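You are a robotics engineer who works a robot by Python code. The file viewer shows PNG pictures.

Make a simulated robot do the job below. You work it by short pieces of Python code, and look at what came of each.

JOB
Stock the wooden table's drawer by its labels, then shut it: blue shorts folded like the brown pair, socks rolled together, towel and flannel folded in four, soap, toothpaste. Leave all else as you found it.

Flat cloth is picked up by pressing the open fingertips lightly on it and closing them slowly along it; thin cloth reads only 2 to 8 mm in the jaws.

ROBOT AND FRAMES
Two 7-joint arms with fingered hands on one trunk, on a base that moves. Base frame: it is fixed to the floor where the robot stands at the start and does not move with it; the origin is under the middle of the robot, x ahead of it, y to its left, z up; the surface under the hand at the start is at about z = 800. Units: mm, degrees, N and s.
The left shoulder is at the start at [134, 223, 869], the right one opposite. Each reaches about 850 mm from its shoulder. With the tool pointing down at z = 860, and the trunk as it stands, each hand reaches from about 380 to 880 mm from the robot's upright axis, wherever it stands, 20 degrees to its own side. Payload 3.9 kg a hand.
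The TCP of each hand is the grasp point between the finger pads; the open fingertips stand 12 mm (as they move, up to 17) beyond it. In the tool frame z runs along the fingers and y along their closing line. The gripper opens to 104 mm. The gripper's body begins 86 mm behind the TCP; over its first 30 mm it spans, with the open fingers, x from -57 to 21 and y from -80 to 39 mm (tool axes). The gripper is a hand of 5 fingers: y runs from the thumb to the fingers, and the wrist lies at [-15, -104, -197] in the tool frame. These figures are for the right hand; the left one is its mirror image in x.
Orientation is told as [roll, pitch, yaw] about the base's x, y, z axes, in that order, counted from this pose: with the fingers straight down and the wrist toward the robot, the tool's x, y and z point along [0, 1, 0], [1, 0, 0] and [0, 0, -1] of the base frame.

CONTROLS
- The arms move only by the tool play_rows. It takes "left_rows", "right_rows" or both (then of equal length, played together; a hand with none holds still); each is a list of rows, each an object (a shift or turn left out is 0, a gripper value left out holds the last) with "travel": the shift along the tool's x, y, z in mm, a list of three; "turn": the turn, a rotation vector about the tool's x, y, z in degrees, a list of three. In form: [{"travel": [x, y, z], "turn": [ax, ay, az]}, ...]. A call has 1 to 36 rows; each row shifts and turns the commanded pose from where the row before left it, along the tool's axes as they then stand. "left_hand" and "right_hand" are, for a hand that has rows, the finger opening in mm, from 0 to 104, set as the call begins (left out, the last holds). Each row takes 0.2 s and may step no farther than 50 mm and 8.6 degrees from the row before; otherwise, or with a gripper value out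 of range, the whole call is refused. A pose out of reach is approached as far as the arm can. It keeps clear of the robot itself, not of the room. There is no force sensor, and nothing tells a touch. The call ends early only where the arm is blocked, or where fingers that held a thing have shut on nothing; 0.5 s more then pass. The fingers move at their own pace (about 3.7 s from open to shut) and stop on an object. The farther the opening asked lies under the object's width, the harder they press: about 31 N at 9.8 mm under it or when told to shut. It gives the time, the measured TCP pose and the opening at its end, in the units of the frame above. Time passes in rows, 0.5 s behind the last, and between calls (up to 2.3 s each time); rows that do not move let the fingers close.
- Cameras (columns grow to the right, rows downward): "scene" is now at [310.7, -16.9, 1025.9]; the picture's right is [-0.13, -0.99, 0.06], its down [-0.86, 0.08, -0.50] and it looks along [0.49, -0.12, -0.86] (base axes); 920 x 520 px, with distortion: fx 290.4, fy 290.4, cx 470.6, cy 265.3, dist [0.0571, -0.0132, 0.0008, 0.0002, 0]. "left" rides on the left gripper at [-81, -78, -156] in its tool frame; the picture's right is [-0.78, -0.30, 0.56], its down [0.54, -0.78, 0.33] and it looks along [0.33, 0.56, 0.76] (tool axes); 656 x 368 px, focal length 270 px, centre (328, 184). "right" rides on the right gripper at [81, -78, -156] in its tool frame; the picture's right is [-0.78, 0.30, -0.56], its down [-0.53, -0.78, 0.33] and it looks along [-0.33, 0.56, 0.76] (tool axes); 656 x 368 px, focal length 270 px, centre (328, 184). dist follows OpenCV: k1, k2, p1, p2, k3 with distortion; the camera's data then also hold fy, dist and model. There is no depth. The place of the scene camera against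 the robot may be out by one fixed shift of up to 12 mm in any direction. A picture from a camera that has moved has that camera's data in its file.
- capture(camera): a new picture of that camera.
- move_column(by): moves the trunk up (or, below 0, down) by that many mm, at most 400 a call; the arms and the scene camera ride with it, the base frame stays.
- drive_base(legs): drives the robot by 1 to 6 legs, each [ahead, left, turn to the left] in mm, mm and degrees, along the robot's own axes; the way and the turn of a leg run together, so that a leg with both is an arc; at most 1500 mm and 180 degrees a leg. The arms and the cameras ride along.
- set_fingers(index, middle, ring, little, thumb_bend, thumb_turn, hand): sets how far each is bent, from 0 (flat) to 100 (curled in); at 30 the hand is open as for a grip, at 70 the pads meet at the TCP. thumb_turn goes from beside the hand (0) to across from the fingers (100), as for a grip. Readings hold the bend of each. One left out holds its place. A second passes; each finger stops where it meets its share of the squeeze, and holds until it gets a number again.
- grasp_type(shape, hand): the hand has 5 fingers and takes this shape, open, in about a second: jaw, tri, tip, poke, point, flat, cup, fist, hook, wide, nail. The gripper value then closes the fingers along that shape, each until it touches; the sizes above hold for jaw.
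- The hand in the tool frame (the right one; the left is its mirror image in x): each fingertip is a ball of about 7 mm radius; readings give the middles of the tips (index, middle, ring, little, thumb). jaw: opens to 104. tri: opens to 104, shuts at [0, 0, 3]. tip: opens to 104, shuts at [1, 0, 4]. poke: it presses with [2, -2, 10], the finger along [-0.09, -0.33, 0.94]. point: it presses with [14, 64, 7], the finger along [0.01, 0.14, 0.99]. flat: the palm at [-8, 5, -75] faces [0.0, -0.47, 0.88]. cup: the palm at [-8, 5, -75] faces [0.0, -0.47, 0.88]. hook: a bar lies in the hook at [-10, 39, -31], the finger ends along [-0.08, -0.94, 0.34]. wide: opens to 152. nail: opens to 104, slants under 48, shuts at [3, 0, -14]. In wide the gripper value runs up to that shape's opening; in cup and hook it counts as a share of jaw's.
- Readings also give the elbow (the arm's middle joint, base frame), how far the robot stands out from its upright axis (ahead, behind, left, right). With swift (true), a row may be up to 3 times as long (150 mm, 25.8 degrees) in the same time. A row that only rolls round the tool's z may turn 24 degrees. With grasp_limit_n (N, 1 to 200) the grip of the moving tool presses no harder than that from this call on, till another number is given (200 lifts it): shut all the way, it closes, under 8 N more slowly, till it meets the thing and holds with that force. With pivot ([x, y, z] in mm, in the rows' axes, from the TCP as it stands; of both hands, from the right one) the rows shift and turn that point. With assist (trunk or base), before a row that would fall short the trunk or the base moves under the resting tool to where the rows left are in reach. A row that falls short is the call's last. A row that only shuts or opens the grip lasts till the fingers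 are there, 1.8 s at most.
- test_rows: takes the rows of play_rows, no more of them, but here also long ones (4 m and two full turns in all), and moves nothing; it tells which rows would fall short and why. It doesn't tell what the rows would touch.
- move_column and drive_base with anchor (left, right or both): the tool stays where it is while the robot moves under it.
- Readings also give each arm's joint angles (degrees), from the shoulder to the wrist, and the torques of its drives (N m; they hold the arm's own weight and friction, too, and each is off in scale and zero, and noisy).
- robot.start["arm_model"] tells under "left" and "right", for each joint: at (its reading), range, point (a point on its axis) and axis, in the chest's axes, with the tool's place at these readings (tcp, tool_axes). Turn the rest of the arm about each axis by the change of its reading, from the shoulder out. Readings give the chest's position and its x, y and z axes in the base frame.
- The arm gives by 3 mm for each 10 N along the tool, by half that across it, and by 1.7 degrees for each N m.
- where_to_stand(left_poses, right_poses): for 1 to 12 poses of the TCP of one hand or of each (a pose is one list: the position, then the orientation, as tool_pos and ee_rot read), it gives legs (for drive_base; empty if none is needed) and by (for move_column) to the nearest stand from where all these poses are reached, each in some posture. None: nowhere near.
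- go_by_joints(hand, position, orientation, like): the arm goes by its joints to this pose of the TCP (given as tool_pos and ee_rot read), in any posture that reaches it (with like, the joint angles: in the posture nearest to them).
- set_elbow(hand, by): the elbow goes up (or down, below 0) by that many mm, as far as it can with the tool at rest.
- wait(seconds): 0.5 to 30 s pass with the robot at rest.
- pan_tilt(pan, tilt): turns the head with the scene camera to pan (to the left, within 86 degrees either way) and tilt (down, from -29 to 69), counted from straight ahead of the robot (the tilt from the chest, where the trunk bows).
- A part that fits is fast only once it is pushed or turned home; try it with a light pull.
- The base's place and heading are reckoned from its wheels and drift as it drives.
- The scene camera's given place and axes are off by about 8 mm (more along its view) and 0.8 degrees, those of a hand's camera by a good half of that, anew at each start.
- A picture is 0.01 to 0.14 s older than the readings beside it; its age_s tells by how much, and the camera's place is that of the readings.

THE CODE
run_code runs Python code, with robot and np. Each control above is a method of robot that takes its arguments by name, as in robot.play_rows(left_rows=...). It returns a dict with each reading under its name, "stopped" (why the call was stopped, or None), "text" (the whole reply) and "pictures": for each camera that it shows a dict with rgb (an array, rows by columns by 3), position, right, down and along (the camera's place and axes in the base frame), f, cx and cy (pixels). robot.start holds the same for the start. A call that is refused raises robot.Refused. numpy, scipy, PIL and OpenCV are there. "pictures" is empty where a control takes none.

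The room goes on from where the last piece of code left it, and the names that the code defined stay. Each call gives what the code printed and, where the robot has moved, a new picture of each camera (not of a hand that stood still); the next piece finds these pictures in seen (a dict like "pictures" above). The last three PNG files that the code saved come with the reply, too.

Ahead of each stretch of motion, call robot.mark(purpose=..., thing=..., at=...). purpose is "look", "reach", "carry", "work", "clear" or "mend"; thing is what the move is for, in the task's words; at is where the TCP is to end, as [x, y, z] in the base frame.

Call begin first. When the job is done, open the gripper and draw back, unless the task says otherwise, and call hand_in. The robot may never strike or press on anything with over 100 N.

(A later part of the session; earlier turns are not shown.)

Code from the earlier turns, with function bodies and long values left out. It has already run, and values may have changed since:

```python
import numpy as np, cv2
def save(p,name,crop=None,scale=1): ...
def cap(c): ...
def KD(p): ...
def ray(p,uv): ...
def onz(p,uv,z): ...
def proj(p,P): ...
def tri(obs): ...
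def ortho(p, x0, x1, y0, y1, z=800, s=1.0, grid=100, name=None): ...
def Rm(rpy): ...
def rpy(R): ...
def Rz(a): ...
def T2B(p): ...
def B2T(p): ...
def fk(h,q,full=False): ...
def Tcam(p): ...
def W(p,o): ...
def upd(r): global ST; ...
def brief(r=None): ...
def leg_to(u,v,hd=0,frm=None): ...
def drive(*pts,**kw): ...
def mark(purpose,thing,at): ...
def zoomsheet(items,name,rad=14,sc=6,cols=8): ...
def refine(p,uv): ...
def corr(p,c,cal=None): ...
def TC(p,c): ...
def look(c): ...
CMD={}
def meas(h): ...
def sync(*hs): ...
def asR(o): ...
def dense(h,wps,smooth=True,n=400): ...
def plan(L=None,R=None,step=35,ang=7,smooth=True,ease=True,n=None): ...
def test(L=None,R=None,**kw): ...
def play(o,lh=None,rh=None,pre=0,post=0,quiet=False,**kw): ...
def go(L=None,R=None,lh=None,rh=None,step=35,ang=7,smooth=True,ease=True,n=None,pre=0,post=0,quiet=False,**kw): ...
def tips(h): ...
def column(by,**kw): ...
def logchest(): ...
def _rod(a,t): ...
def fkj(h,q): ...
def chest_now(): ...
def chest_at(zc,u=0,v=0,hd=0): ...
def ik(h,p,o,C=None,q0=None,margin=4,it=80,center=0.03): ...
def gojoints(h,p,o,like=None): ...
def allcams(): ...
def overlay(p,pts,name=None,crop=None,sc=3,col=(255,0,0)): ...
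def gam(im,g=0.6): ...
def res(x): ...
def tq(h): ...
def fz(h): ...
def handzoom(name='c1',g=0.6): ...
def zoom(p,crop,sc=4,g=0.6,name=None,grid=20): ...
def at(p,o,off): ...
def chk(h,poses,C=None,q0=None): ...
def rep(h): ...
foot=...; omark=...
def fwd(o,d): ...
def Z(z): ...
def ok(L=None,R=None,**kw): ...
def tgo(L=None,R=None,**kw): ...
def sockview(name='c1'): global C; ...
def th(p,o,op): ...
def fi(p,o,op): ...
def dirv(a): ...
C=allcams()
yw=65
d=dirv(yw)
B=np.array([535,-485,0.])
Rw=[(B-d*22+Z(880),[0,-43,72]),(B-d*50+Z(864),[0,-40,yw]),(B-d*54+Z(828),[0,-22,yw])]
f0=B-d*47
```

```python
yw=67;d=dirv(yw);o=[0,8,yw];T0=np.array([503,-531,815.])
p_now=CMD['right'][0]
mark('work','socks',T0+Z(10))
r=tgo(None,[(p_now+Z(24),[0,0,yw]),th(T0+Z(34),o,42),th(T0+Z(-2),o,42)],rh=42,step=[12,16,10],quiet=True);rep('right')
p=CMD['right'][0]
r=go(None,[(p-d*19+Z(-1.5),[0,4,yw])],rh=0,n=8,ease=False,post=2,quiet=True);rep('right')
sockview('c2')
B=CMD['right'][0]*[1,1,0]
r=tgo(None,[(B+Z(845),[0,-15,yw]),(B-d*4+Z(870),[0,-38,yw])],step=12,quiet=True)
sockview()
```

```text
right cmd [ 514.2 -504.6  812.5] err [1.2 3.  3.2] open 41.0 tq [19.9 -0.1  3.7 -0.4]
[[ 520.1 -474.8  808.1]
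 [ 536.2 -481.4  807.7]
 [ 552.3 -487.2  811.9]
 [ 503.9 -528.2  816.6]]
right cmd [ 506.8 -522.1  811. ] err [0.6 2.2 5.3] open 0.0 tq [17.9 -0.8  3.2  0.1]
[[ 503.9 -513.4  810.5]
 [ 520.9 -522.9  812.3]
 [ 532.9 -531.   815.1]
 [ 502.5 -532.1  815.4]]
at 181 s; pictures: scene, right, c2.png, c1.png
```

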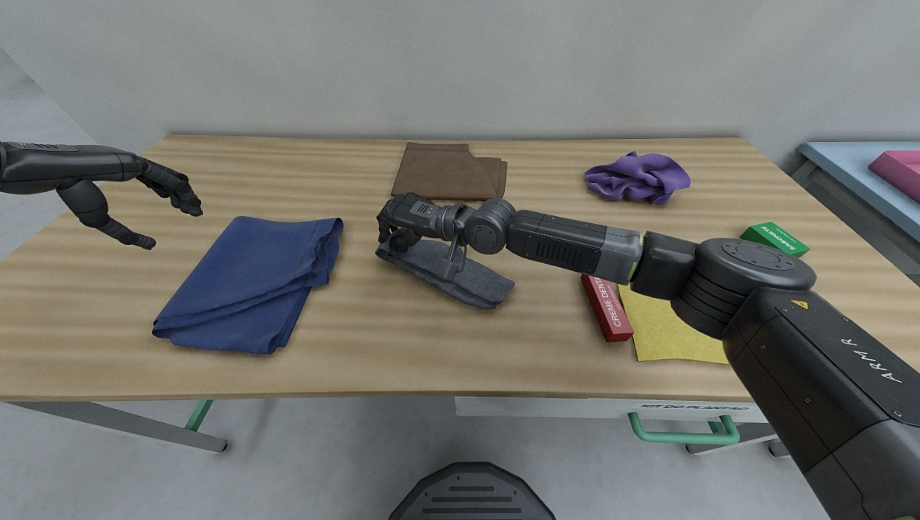

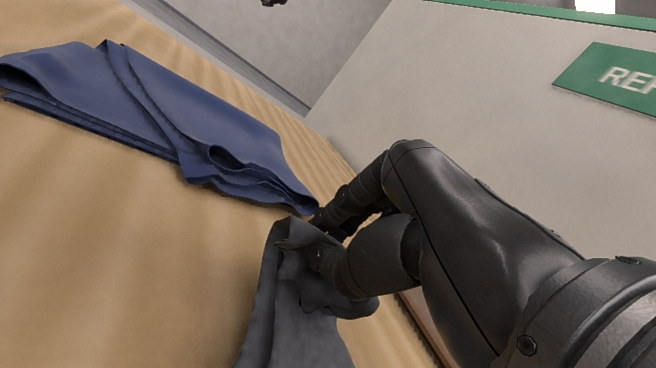

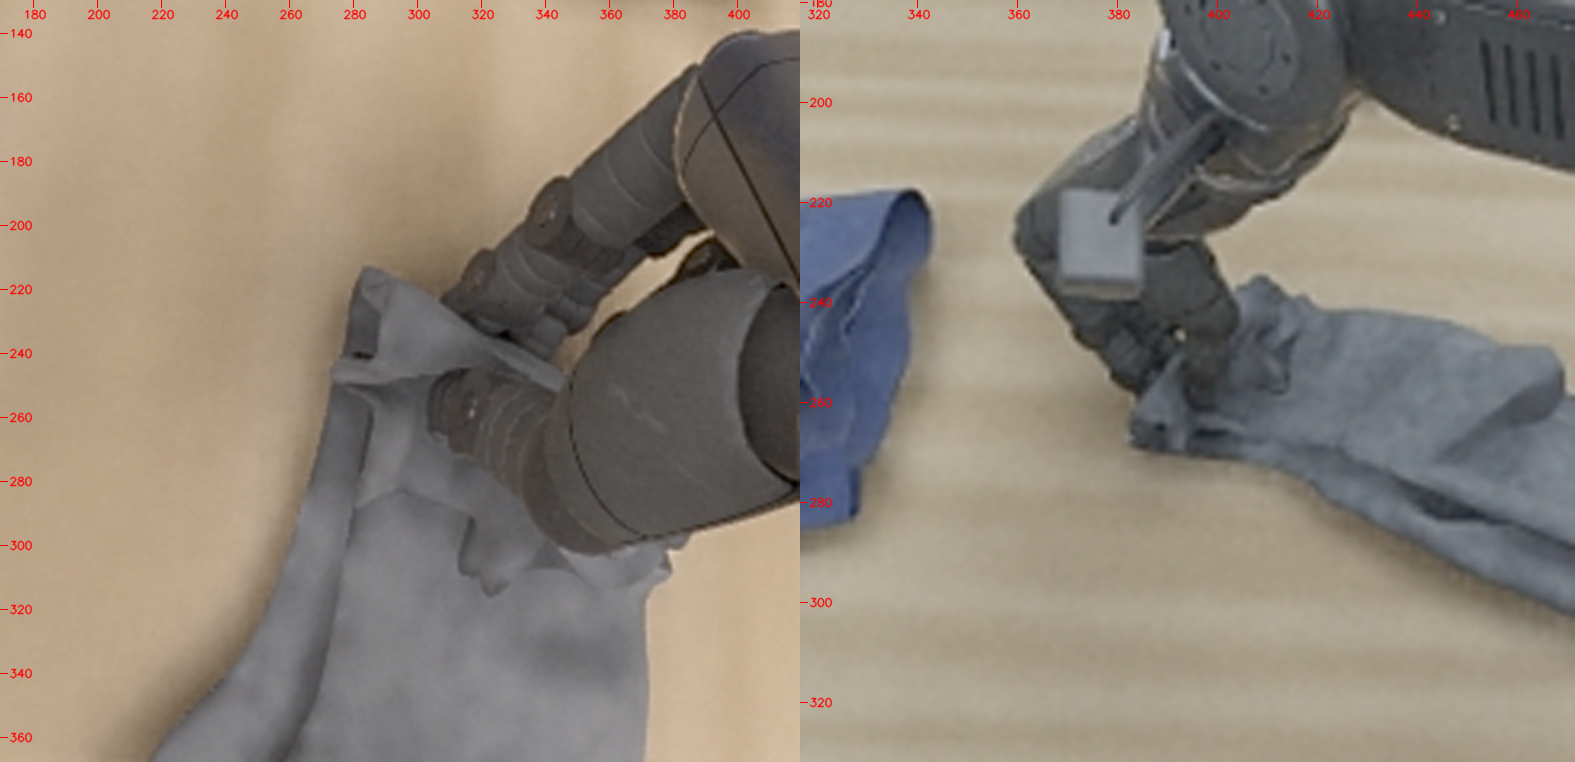

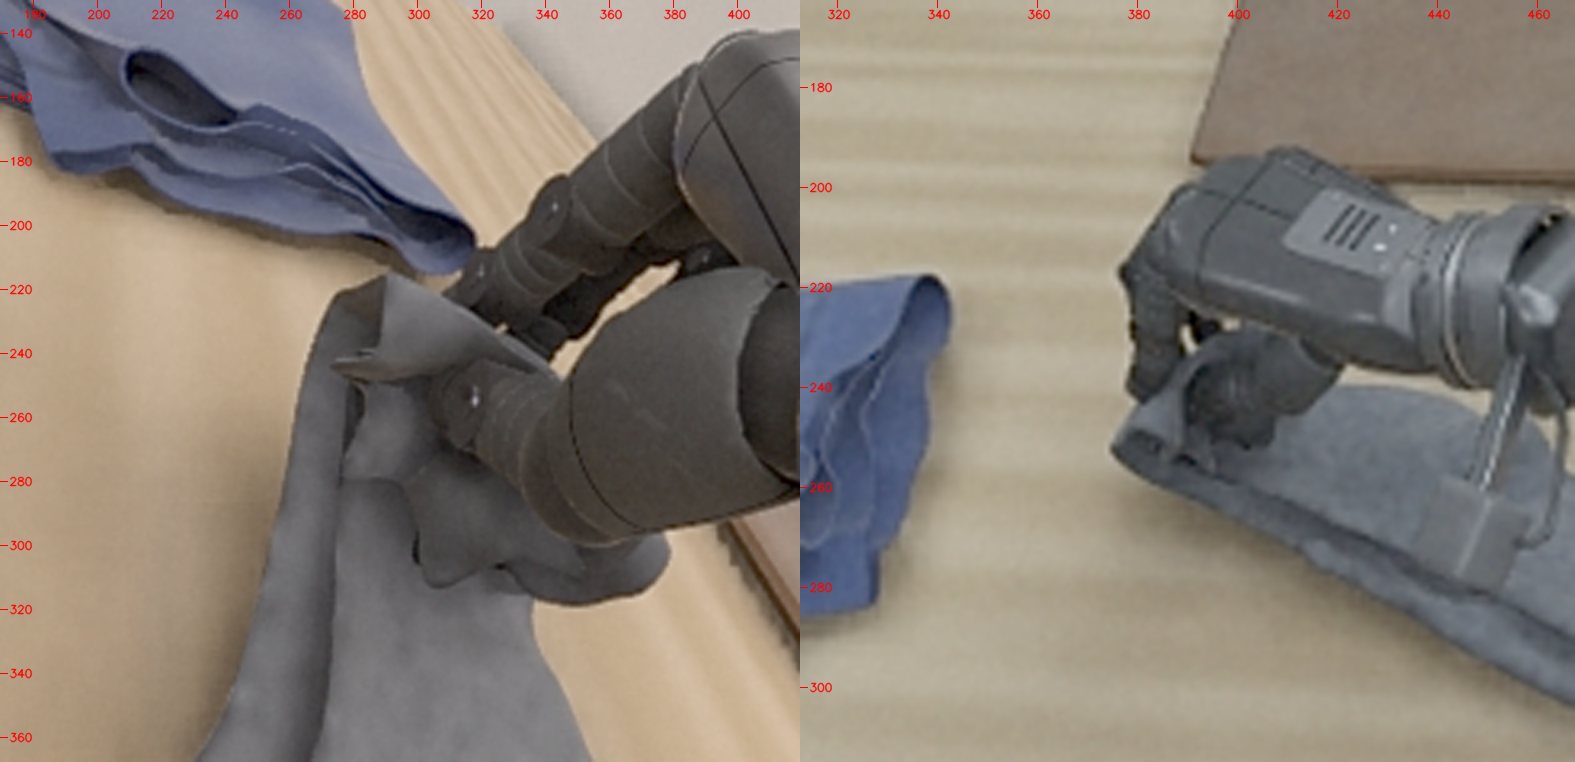

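```python
oP=[0,-43,yw]
r=tgo(None,[(B-d*28+Z(868),oP),(B-d*50+Z(848),oP),(B-d*62+Z(833),oP)],step=11,quiet=True);rep('right')
sockview()
```

```text
right cmd [ 482.6 -579.1  833. ] err [ 0.2  1.7 -1. ] open 0.0 tq [19.1  0.4  7.5  3. ]
[[ 478.9 -568.2  831.5]
 [ 495.9 -575.3  830.6]
 [ 508.6 -587.7  831. ]
 [ 480.  -583.7  821.4]]
at 184 s; pictures: scene, right, c1.png
```

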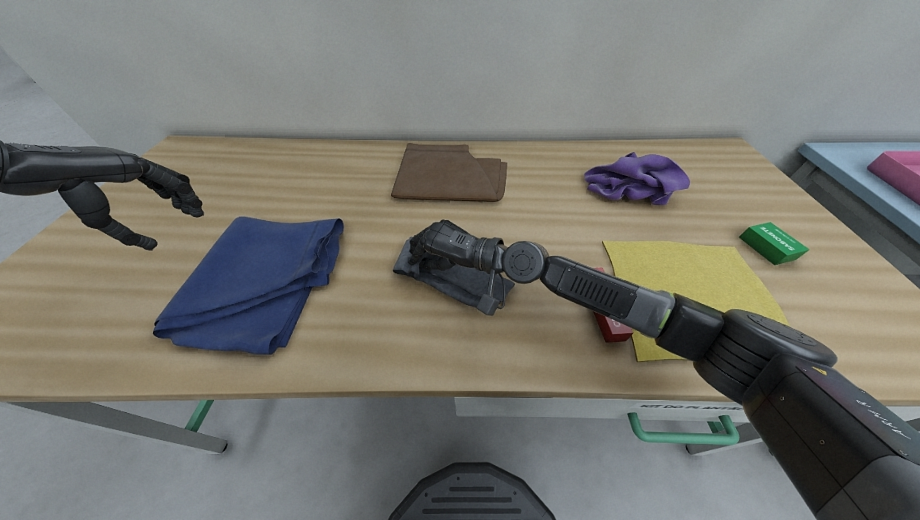

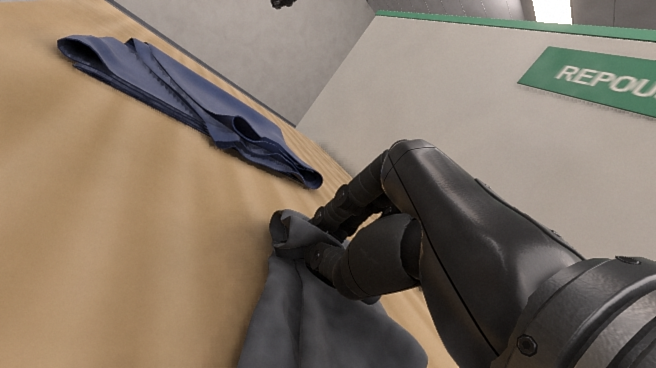

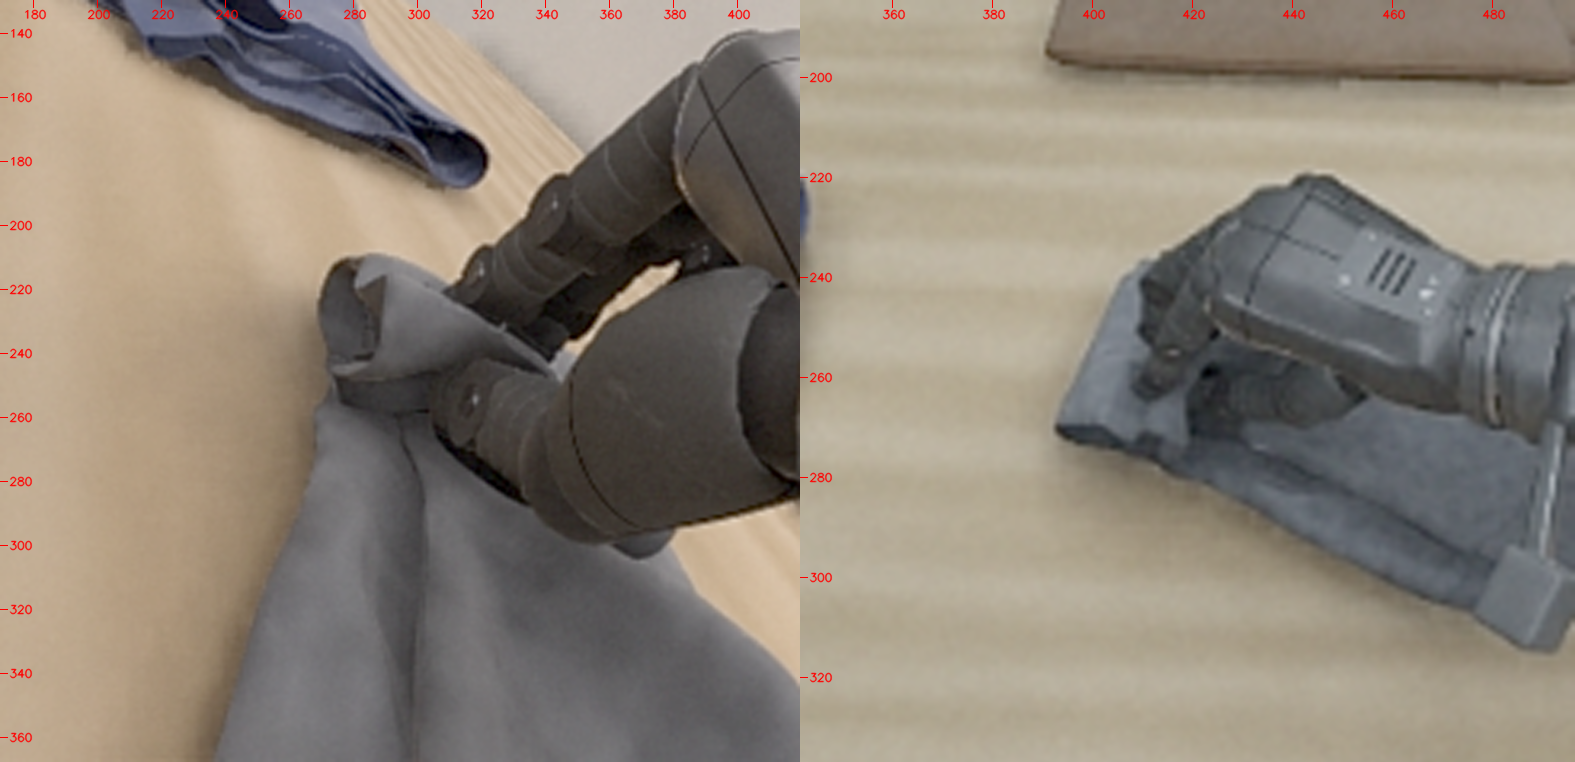

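```python
def release_flip(yw,zf=832,op=36):
    d=dirv(yw);f0=tips('right')[:2].mean(0);p=CMD['right'][0]
    f0=p*[1,1,0]+d*max(0,(f0-p)@d)
    return tgo(None,[fi(f0+Z(zf),[0,-20,yw],14),fi(f0-d*2+Z(zf-1),[0,-5,yw],op)],rh=op,n=6,ease=False,quiet=True)
r=release_flip(yw);rep('right')
sockview()
save(np.hstack([omark(C[c],(370,600,-800,-480),foot('right'),z=818,s=2.4) for c in('scene','right')]),'c3')
```

```text
right cmd [ 475.1 -596.7  832.8] err [ 0.2  1.5 -1.4] open 36.2 tq [22.8 -0.9  7.6  1.4]
[[ 480.2 -568.8  830.3]
 [ 495.8 -576.2  829.6]
 [ 510.2 -582.7  833.7]
 [ 465.4 -618.9  826.5]]
at 188 s; pictures: scene, right, c1.png, c3.png
```

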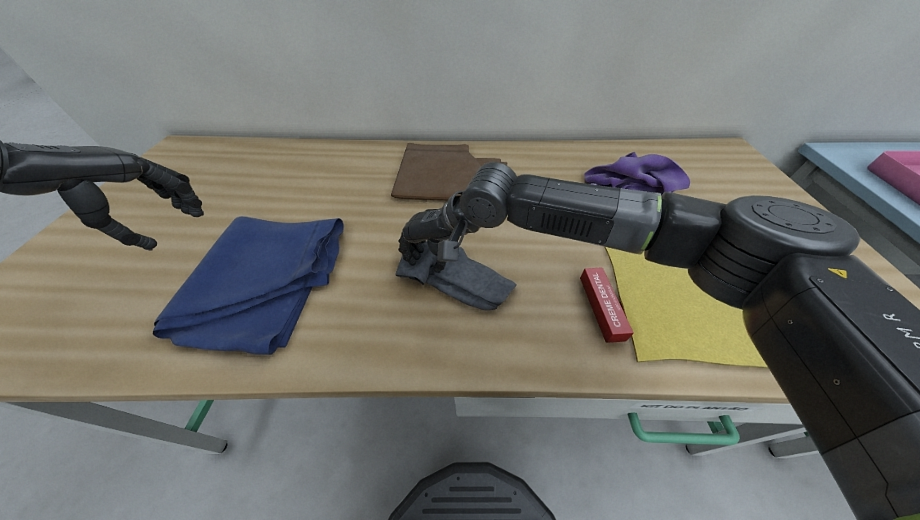

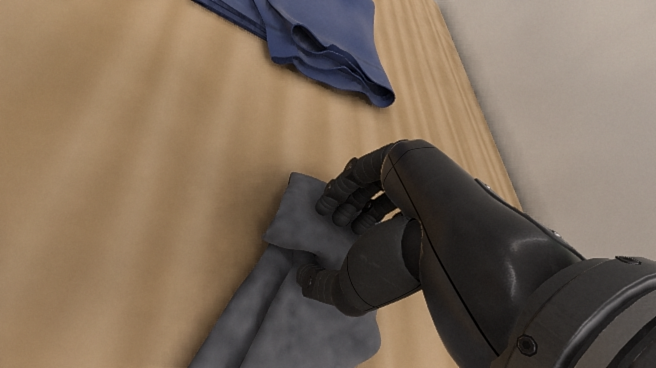

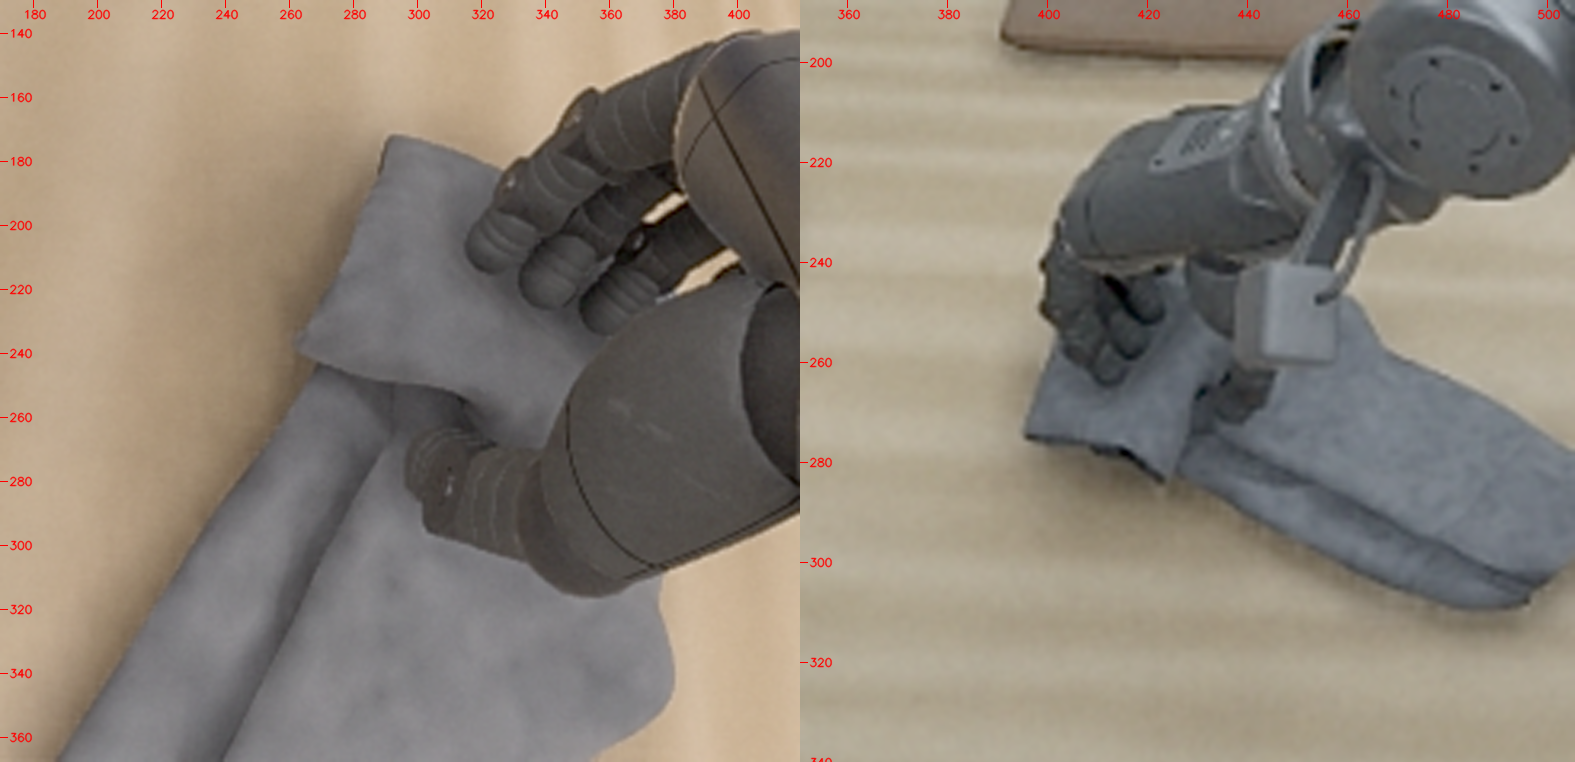

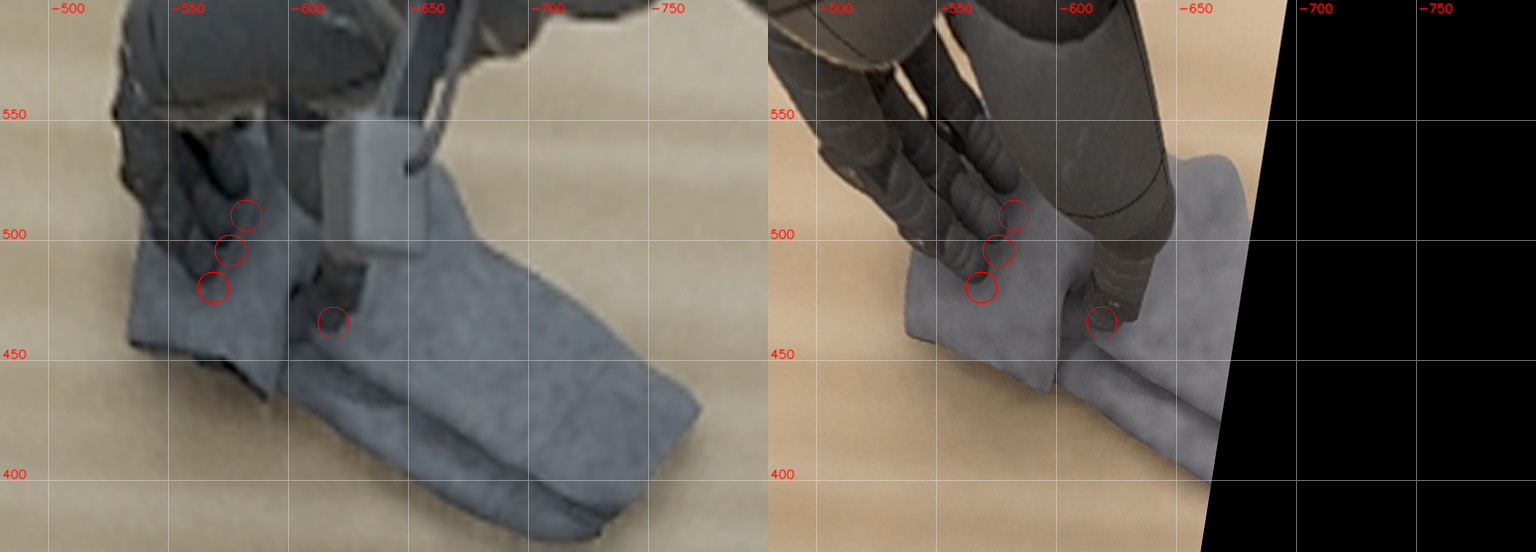

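```python
def pinch_fold(T0,yw,zt,op=42,lift=24):
    d=dirv(yw);pit=np.degrees(np.arcsin((zt-807)/(op+15)));o=[0,pit,yw];T0=np.array([T0[0],T0[1],zt*1.])
    p_now=CMD['right'][0];o_now=rpy(CMD['right'][1])
    tgo(None,[(p_now+Z(lift),[0,0,o_now[2]]),th(T0+Z(lift+14),o,op),th(T0+Z(-2),o,op)],rh=op,step=[12,16,10],quiet=True);rep('right')
    p=CMD['right'][0]
    go(None,[(p-d*(op/2-3)+Z(-1.5),[0,pit*0.5,yw])],rh=0,n=int(op/5.6+1),ease=False,post=2,quiet=True);rep('right')
mark('work','socks',[485,-581,819])
pinch_fold([485,-580],78,818)
B=CMD['right'][0]*[1,1,0]+[8,4,0];yw=60;d=dirv(yw)
r=tgo(None,[(B+Z(848),[0,-15,72]),(B-d*4+Z(872),[0,-38,yw])],step=12,quiet=True)
sockview()
```

```text
right cmd [ 491.  -552.   813.9] err [0.4 3.  3.1] open 42.2 tq [17.7 -1.2  3.7  0.4]
[[ 490.9 -522.9  807.5]
 [ 508.2 -525.8  807.1]
 [ 523.5 -528.5  811.1]
 [ 484.7 -579.3  820.2]]
right cmd [ 487.2 -569.6  812.4] err [1.4 4.2 6.3] open 0.0 tq [14.  -0.6  1.7  0.2]
[[ 483.1 -560.8  813.7]
 [ 495.5 -563.4  813.1]
 [ 516.3 -571.4  818.5]
 [ 484.7 -579.   816.6]]
at 195 s; pictures: scene, right, c1.png
```

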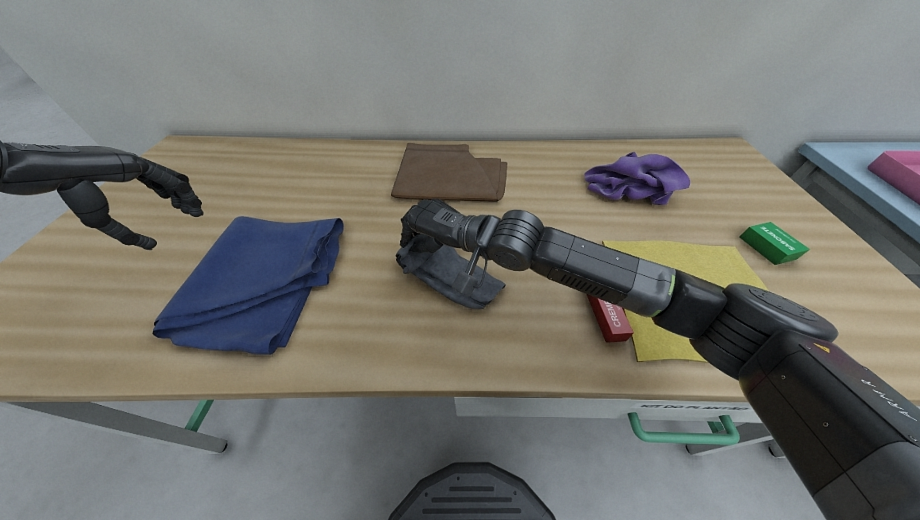

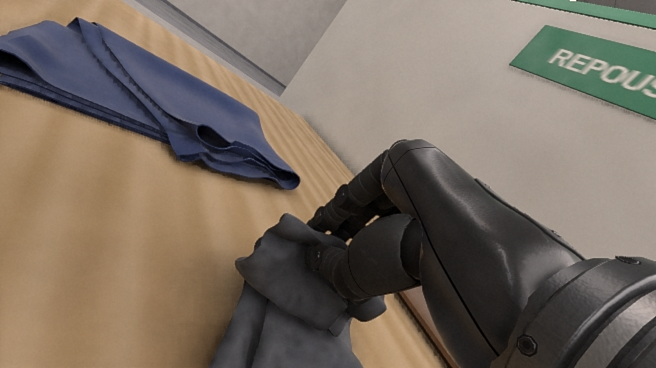

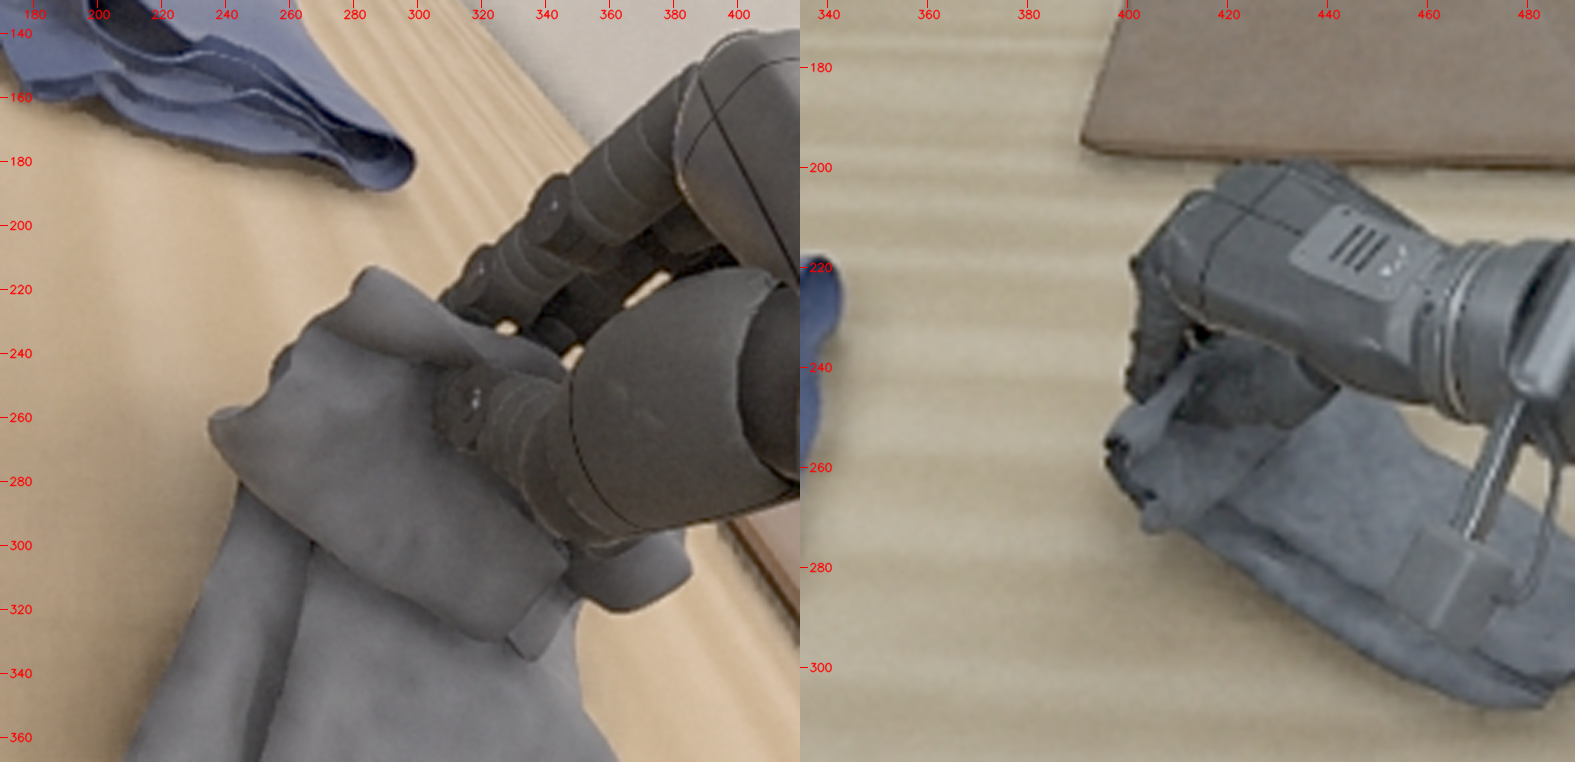

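```python
oP=[0,-43,yw]
r=tgo(None,[(B-d*16+Z(880),oP),(B-d*38+Z(872),oP),(B-d*58+Z(853),oP),(B-d*68+Z(839),oP)],step=11,quiet=True);rep('right')
sockview()
```

```text
right cmd [ 461.2 -624.5  839. ] err [-0.1  1.8 -1.2] open 0.0 tq [18.2  1.4  6.8  3. ]
[[ 459.5 -612.9  837.7]
 [ 474.3 -620.2  836.5]
 [ 485.8 -636.7  837.5]
 [ 457.8 -628.7  827.1]]
at 199 s; pictures: scene, right, c1.png
```

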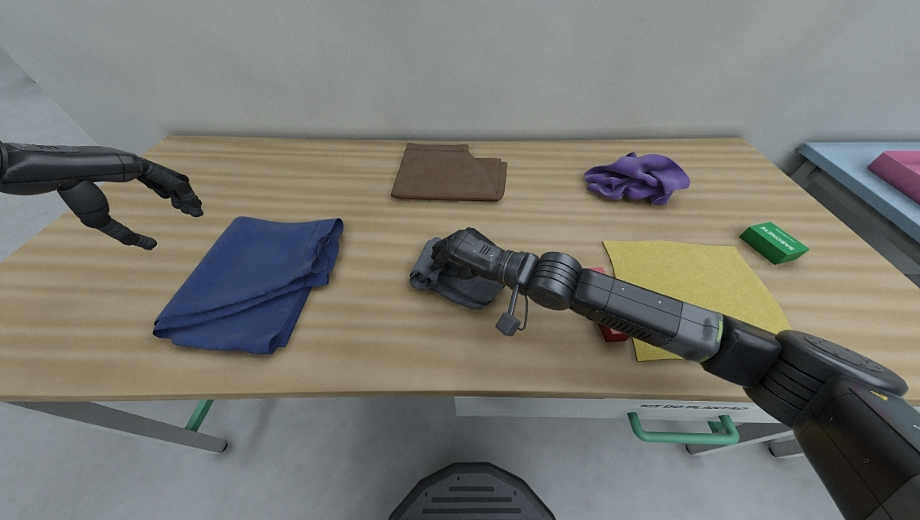

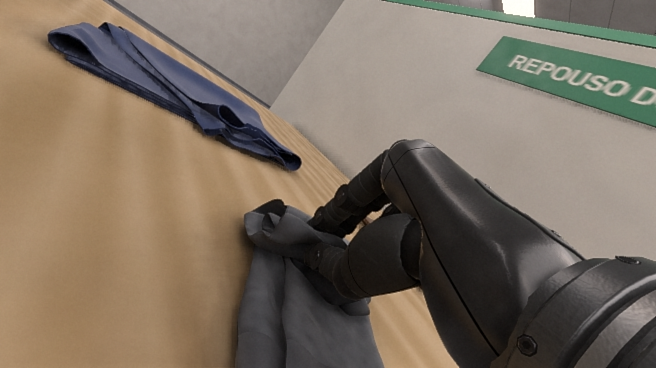

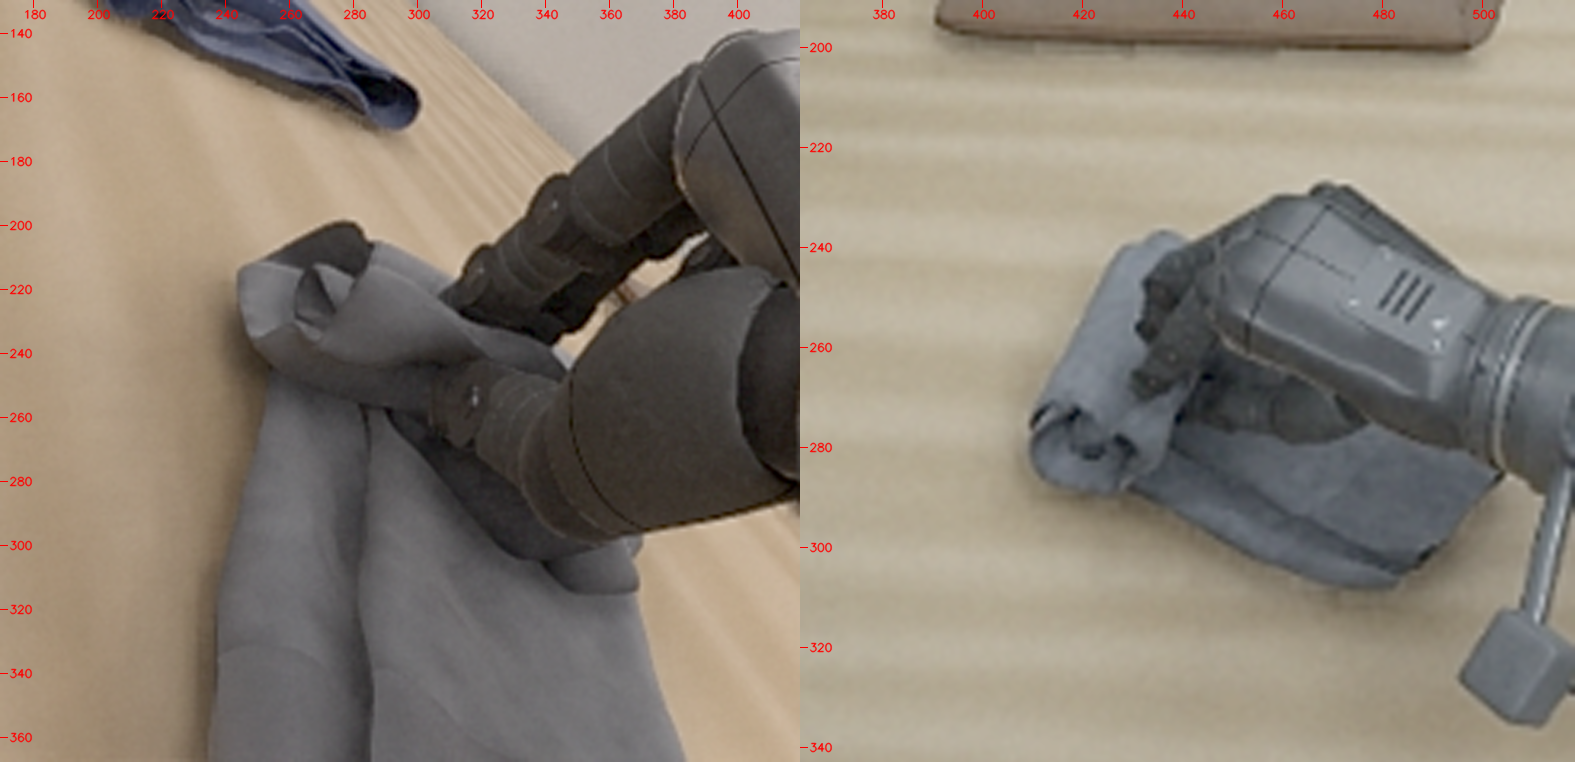

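```python
r=release_flip(yw,zf=838);rep('right')
sockview()
save(np.hstack([omark(C[c],(340,570,-800,-520),foot('right'),z=822,s=2.7) for c in('scene','right')]),'c3')
```

```text
right cmd [ 452.2 -640.1  838.8] err [ 0.   1.1 -1.2] open 37.1 tq [21.4 -1.2  7.9  1.8]
[[ 458.7 -613.9  835.6]
 [ 474.2 -623.1  835.5]
 [ 488.8 -630.   840.2]
 [ 440.  -661.6  833. ]]
at 203 s; pictures: scene, right, c1.png, c3.png
```

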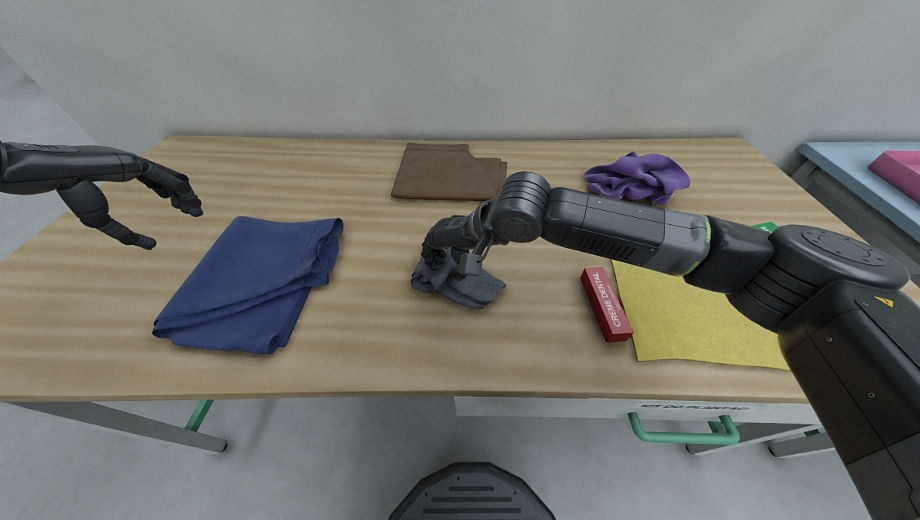

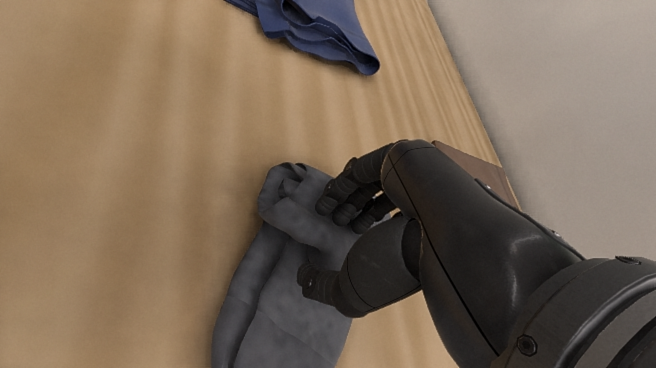

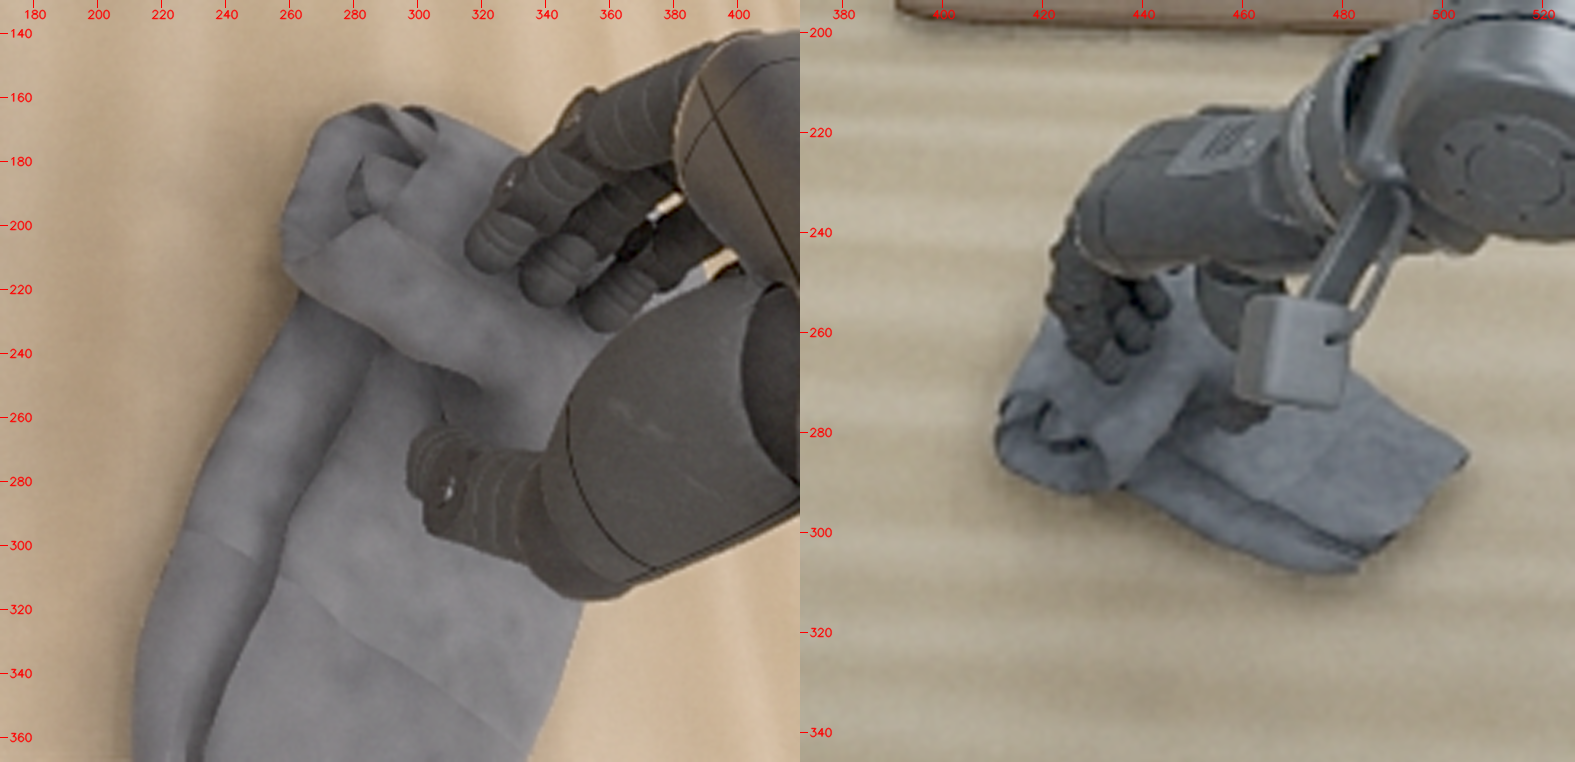

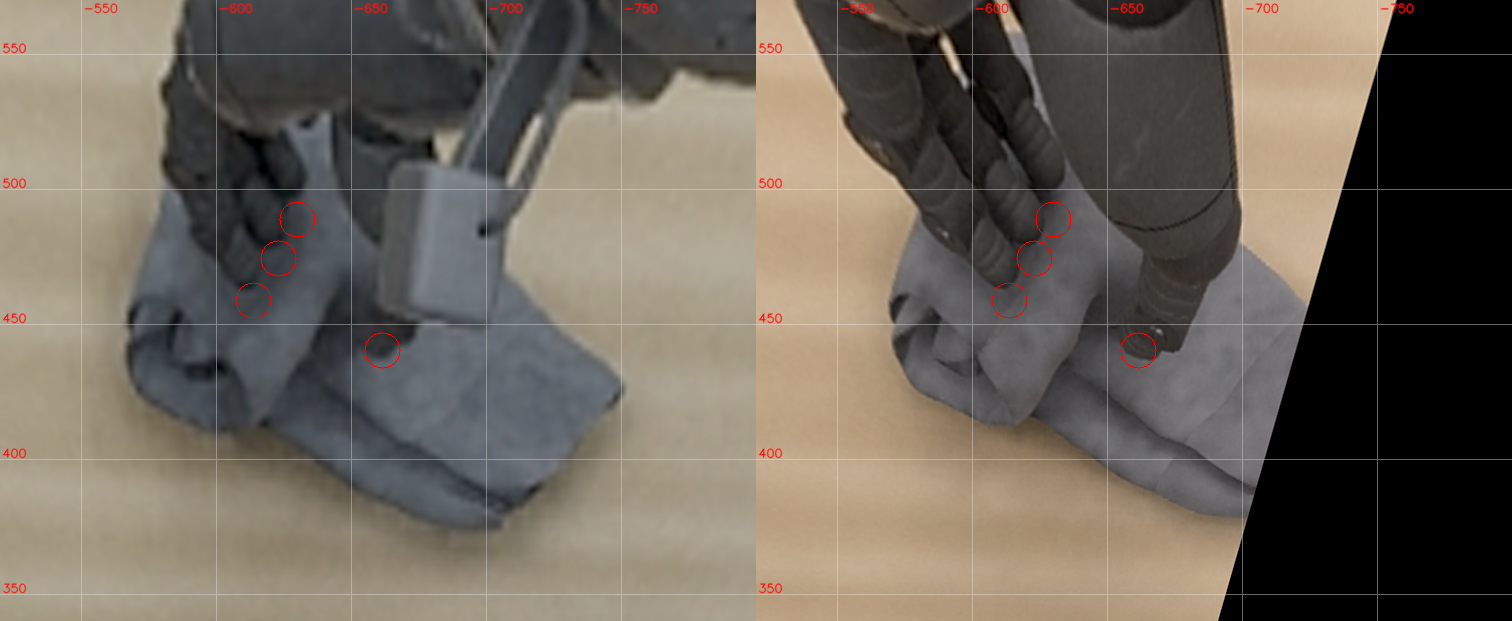

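```python
mark('work','socks',[463,-618,821])
pinch_fold([463,-618],70,821,op=44,lift=22)
B=CMD['right'][0]*[1,1,0]+[4,0,0];yw=54;d=dirv(yw);oP=[0,-43,yw]
r=tgo(None,[(B+Z(850),[0,-15,64]),(B-d*4+Z(874),[0,-38,yw]),(B-d*18+Z(880),oP),(B-d*40+Z(873),oP),(B-d*60+Z(856),oP),(B-d*70+Z(843),oP)],step=11,quiet=True);rep('right')
sockview()
```

```text
right cmd [ 473.1 -590.3  815.4] err [0.5 2.8 2.9] open 44.2 tq [17.5 -1.   4.2  0.8]
[[ 476.3 -561.   808. ]
 [ 493.6 -566.   808. ]
 [ 508.9 -569.1  811.2]
 [ 462.9 -617.3  822.6]]
right cmd [ 466.6 -608.1  813.9] err [0.7 5.  5.8] open 6.7 tq [15.   2.6  2.3  0.2]
[[ 462.3 -596.1  813.7]
 [ 480.1 -600.   815.7]
 [ 493.4 -611.6  818.3]
 [ 460.4 -621.3  817.9]]
right cmd [ 429.4 -664.8  843. ] err [ 0.6  2.3 -1.7] open 0.0 tq [15.1  4.   6.3  3.6]
[[ 429.2 -653.9  840.8]
 [ 445.2 -662.3  841.9]
 [ 450.6 -680.6  841.2]
 [ 426.4 -670.8  830.2]]
at 214 s; pictures: scene, right, c1.png
```

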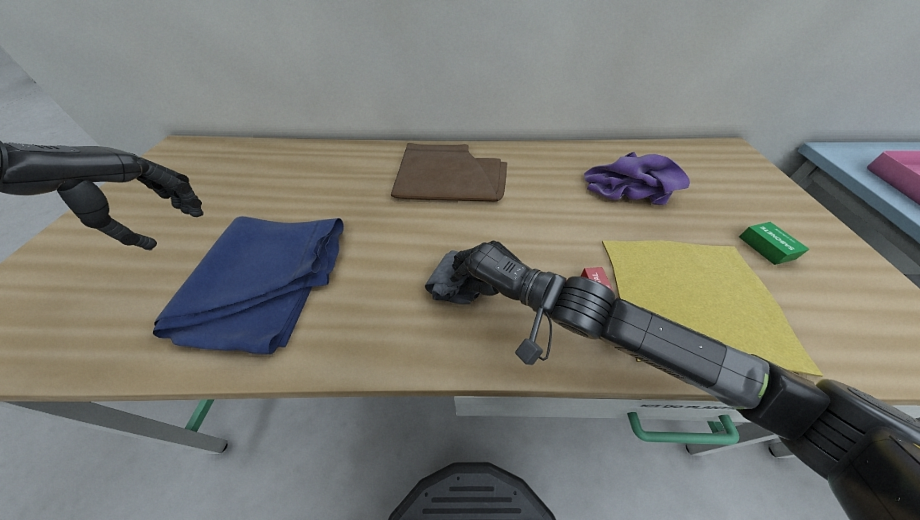

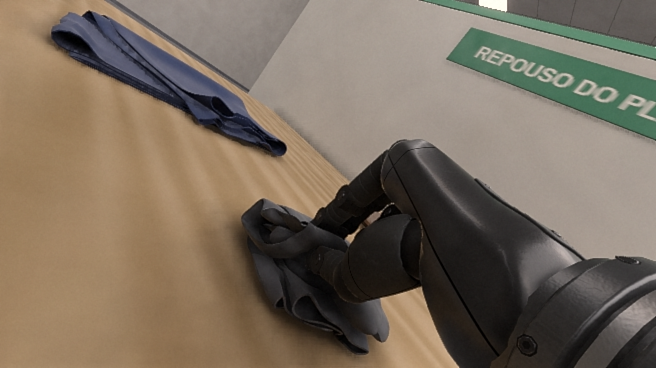

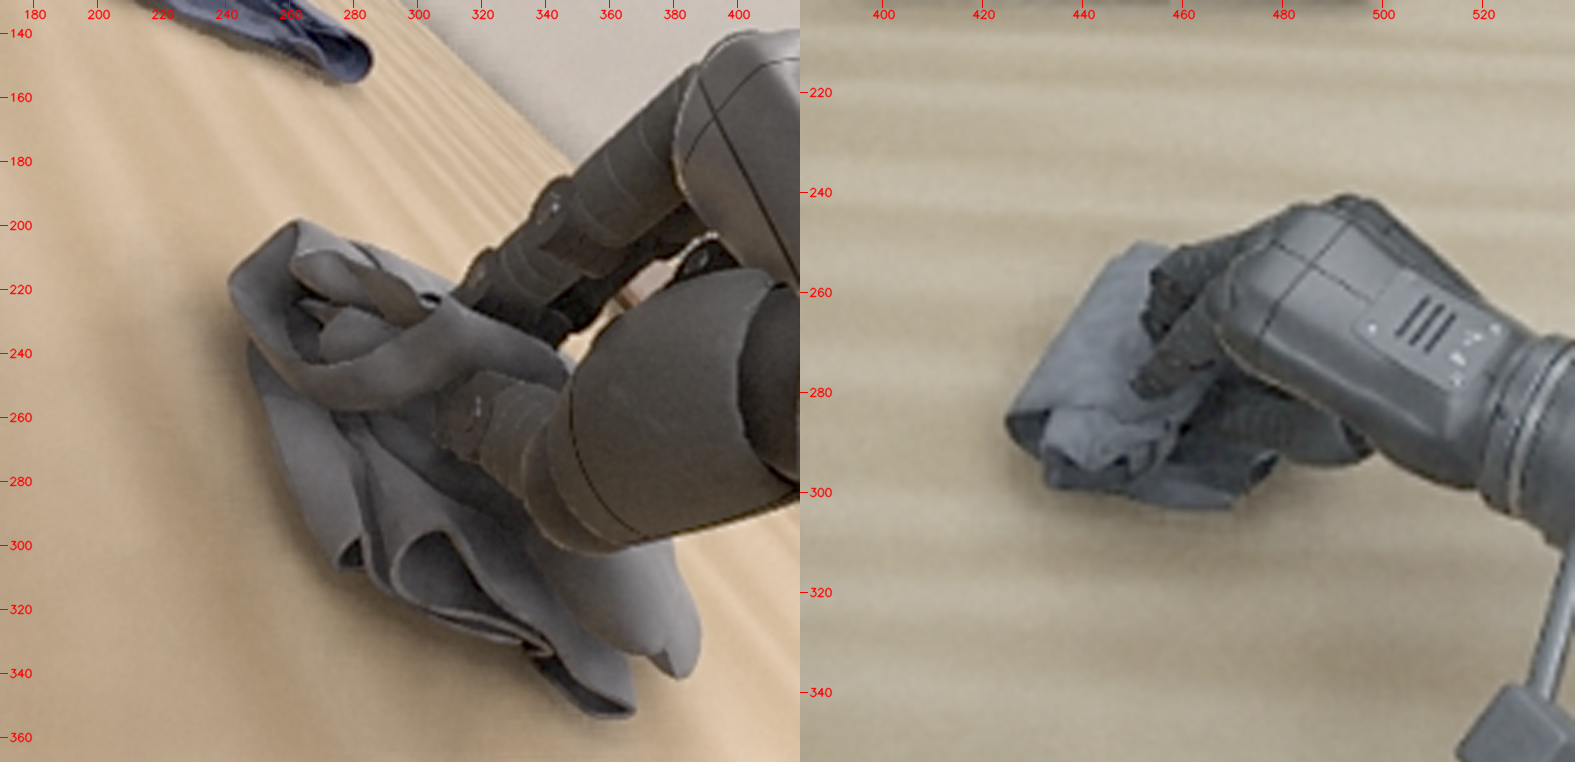

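```python
r=release_flip(yw,zf=842,op=40);rep('right')
p=CMD['right'][0]
r=tgo(None,[(p+Z(30)+d*12,[0,0,yw])],step=12,quiet=True)
sockview()
save(np.hstack([omark(C[c],(330,560,-800,-540),foot('right'),z=822,s=2.7) for c in('scene','right')]),'c3')
```

```text
right cmd [ 417.8 -680.8  842.6] err [ 0.9  2.1 -1.1] open 40.6 tq [18.2  1.2  7.8  2. ]
[[ 430.  -653.6  839.6]
 [ 443.2 -663.2  840.3]
 [ 456.5 -672.   843.7]
 [ 402.3 -700.7  835.9]]
at 220 s; pictures: scene, right, c1.png, c3.png
```

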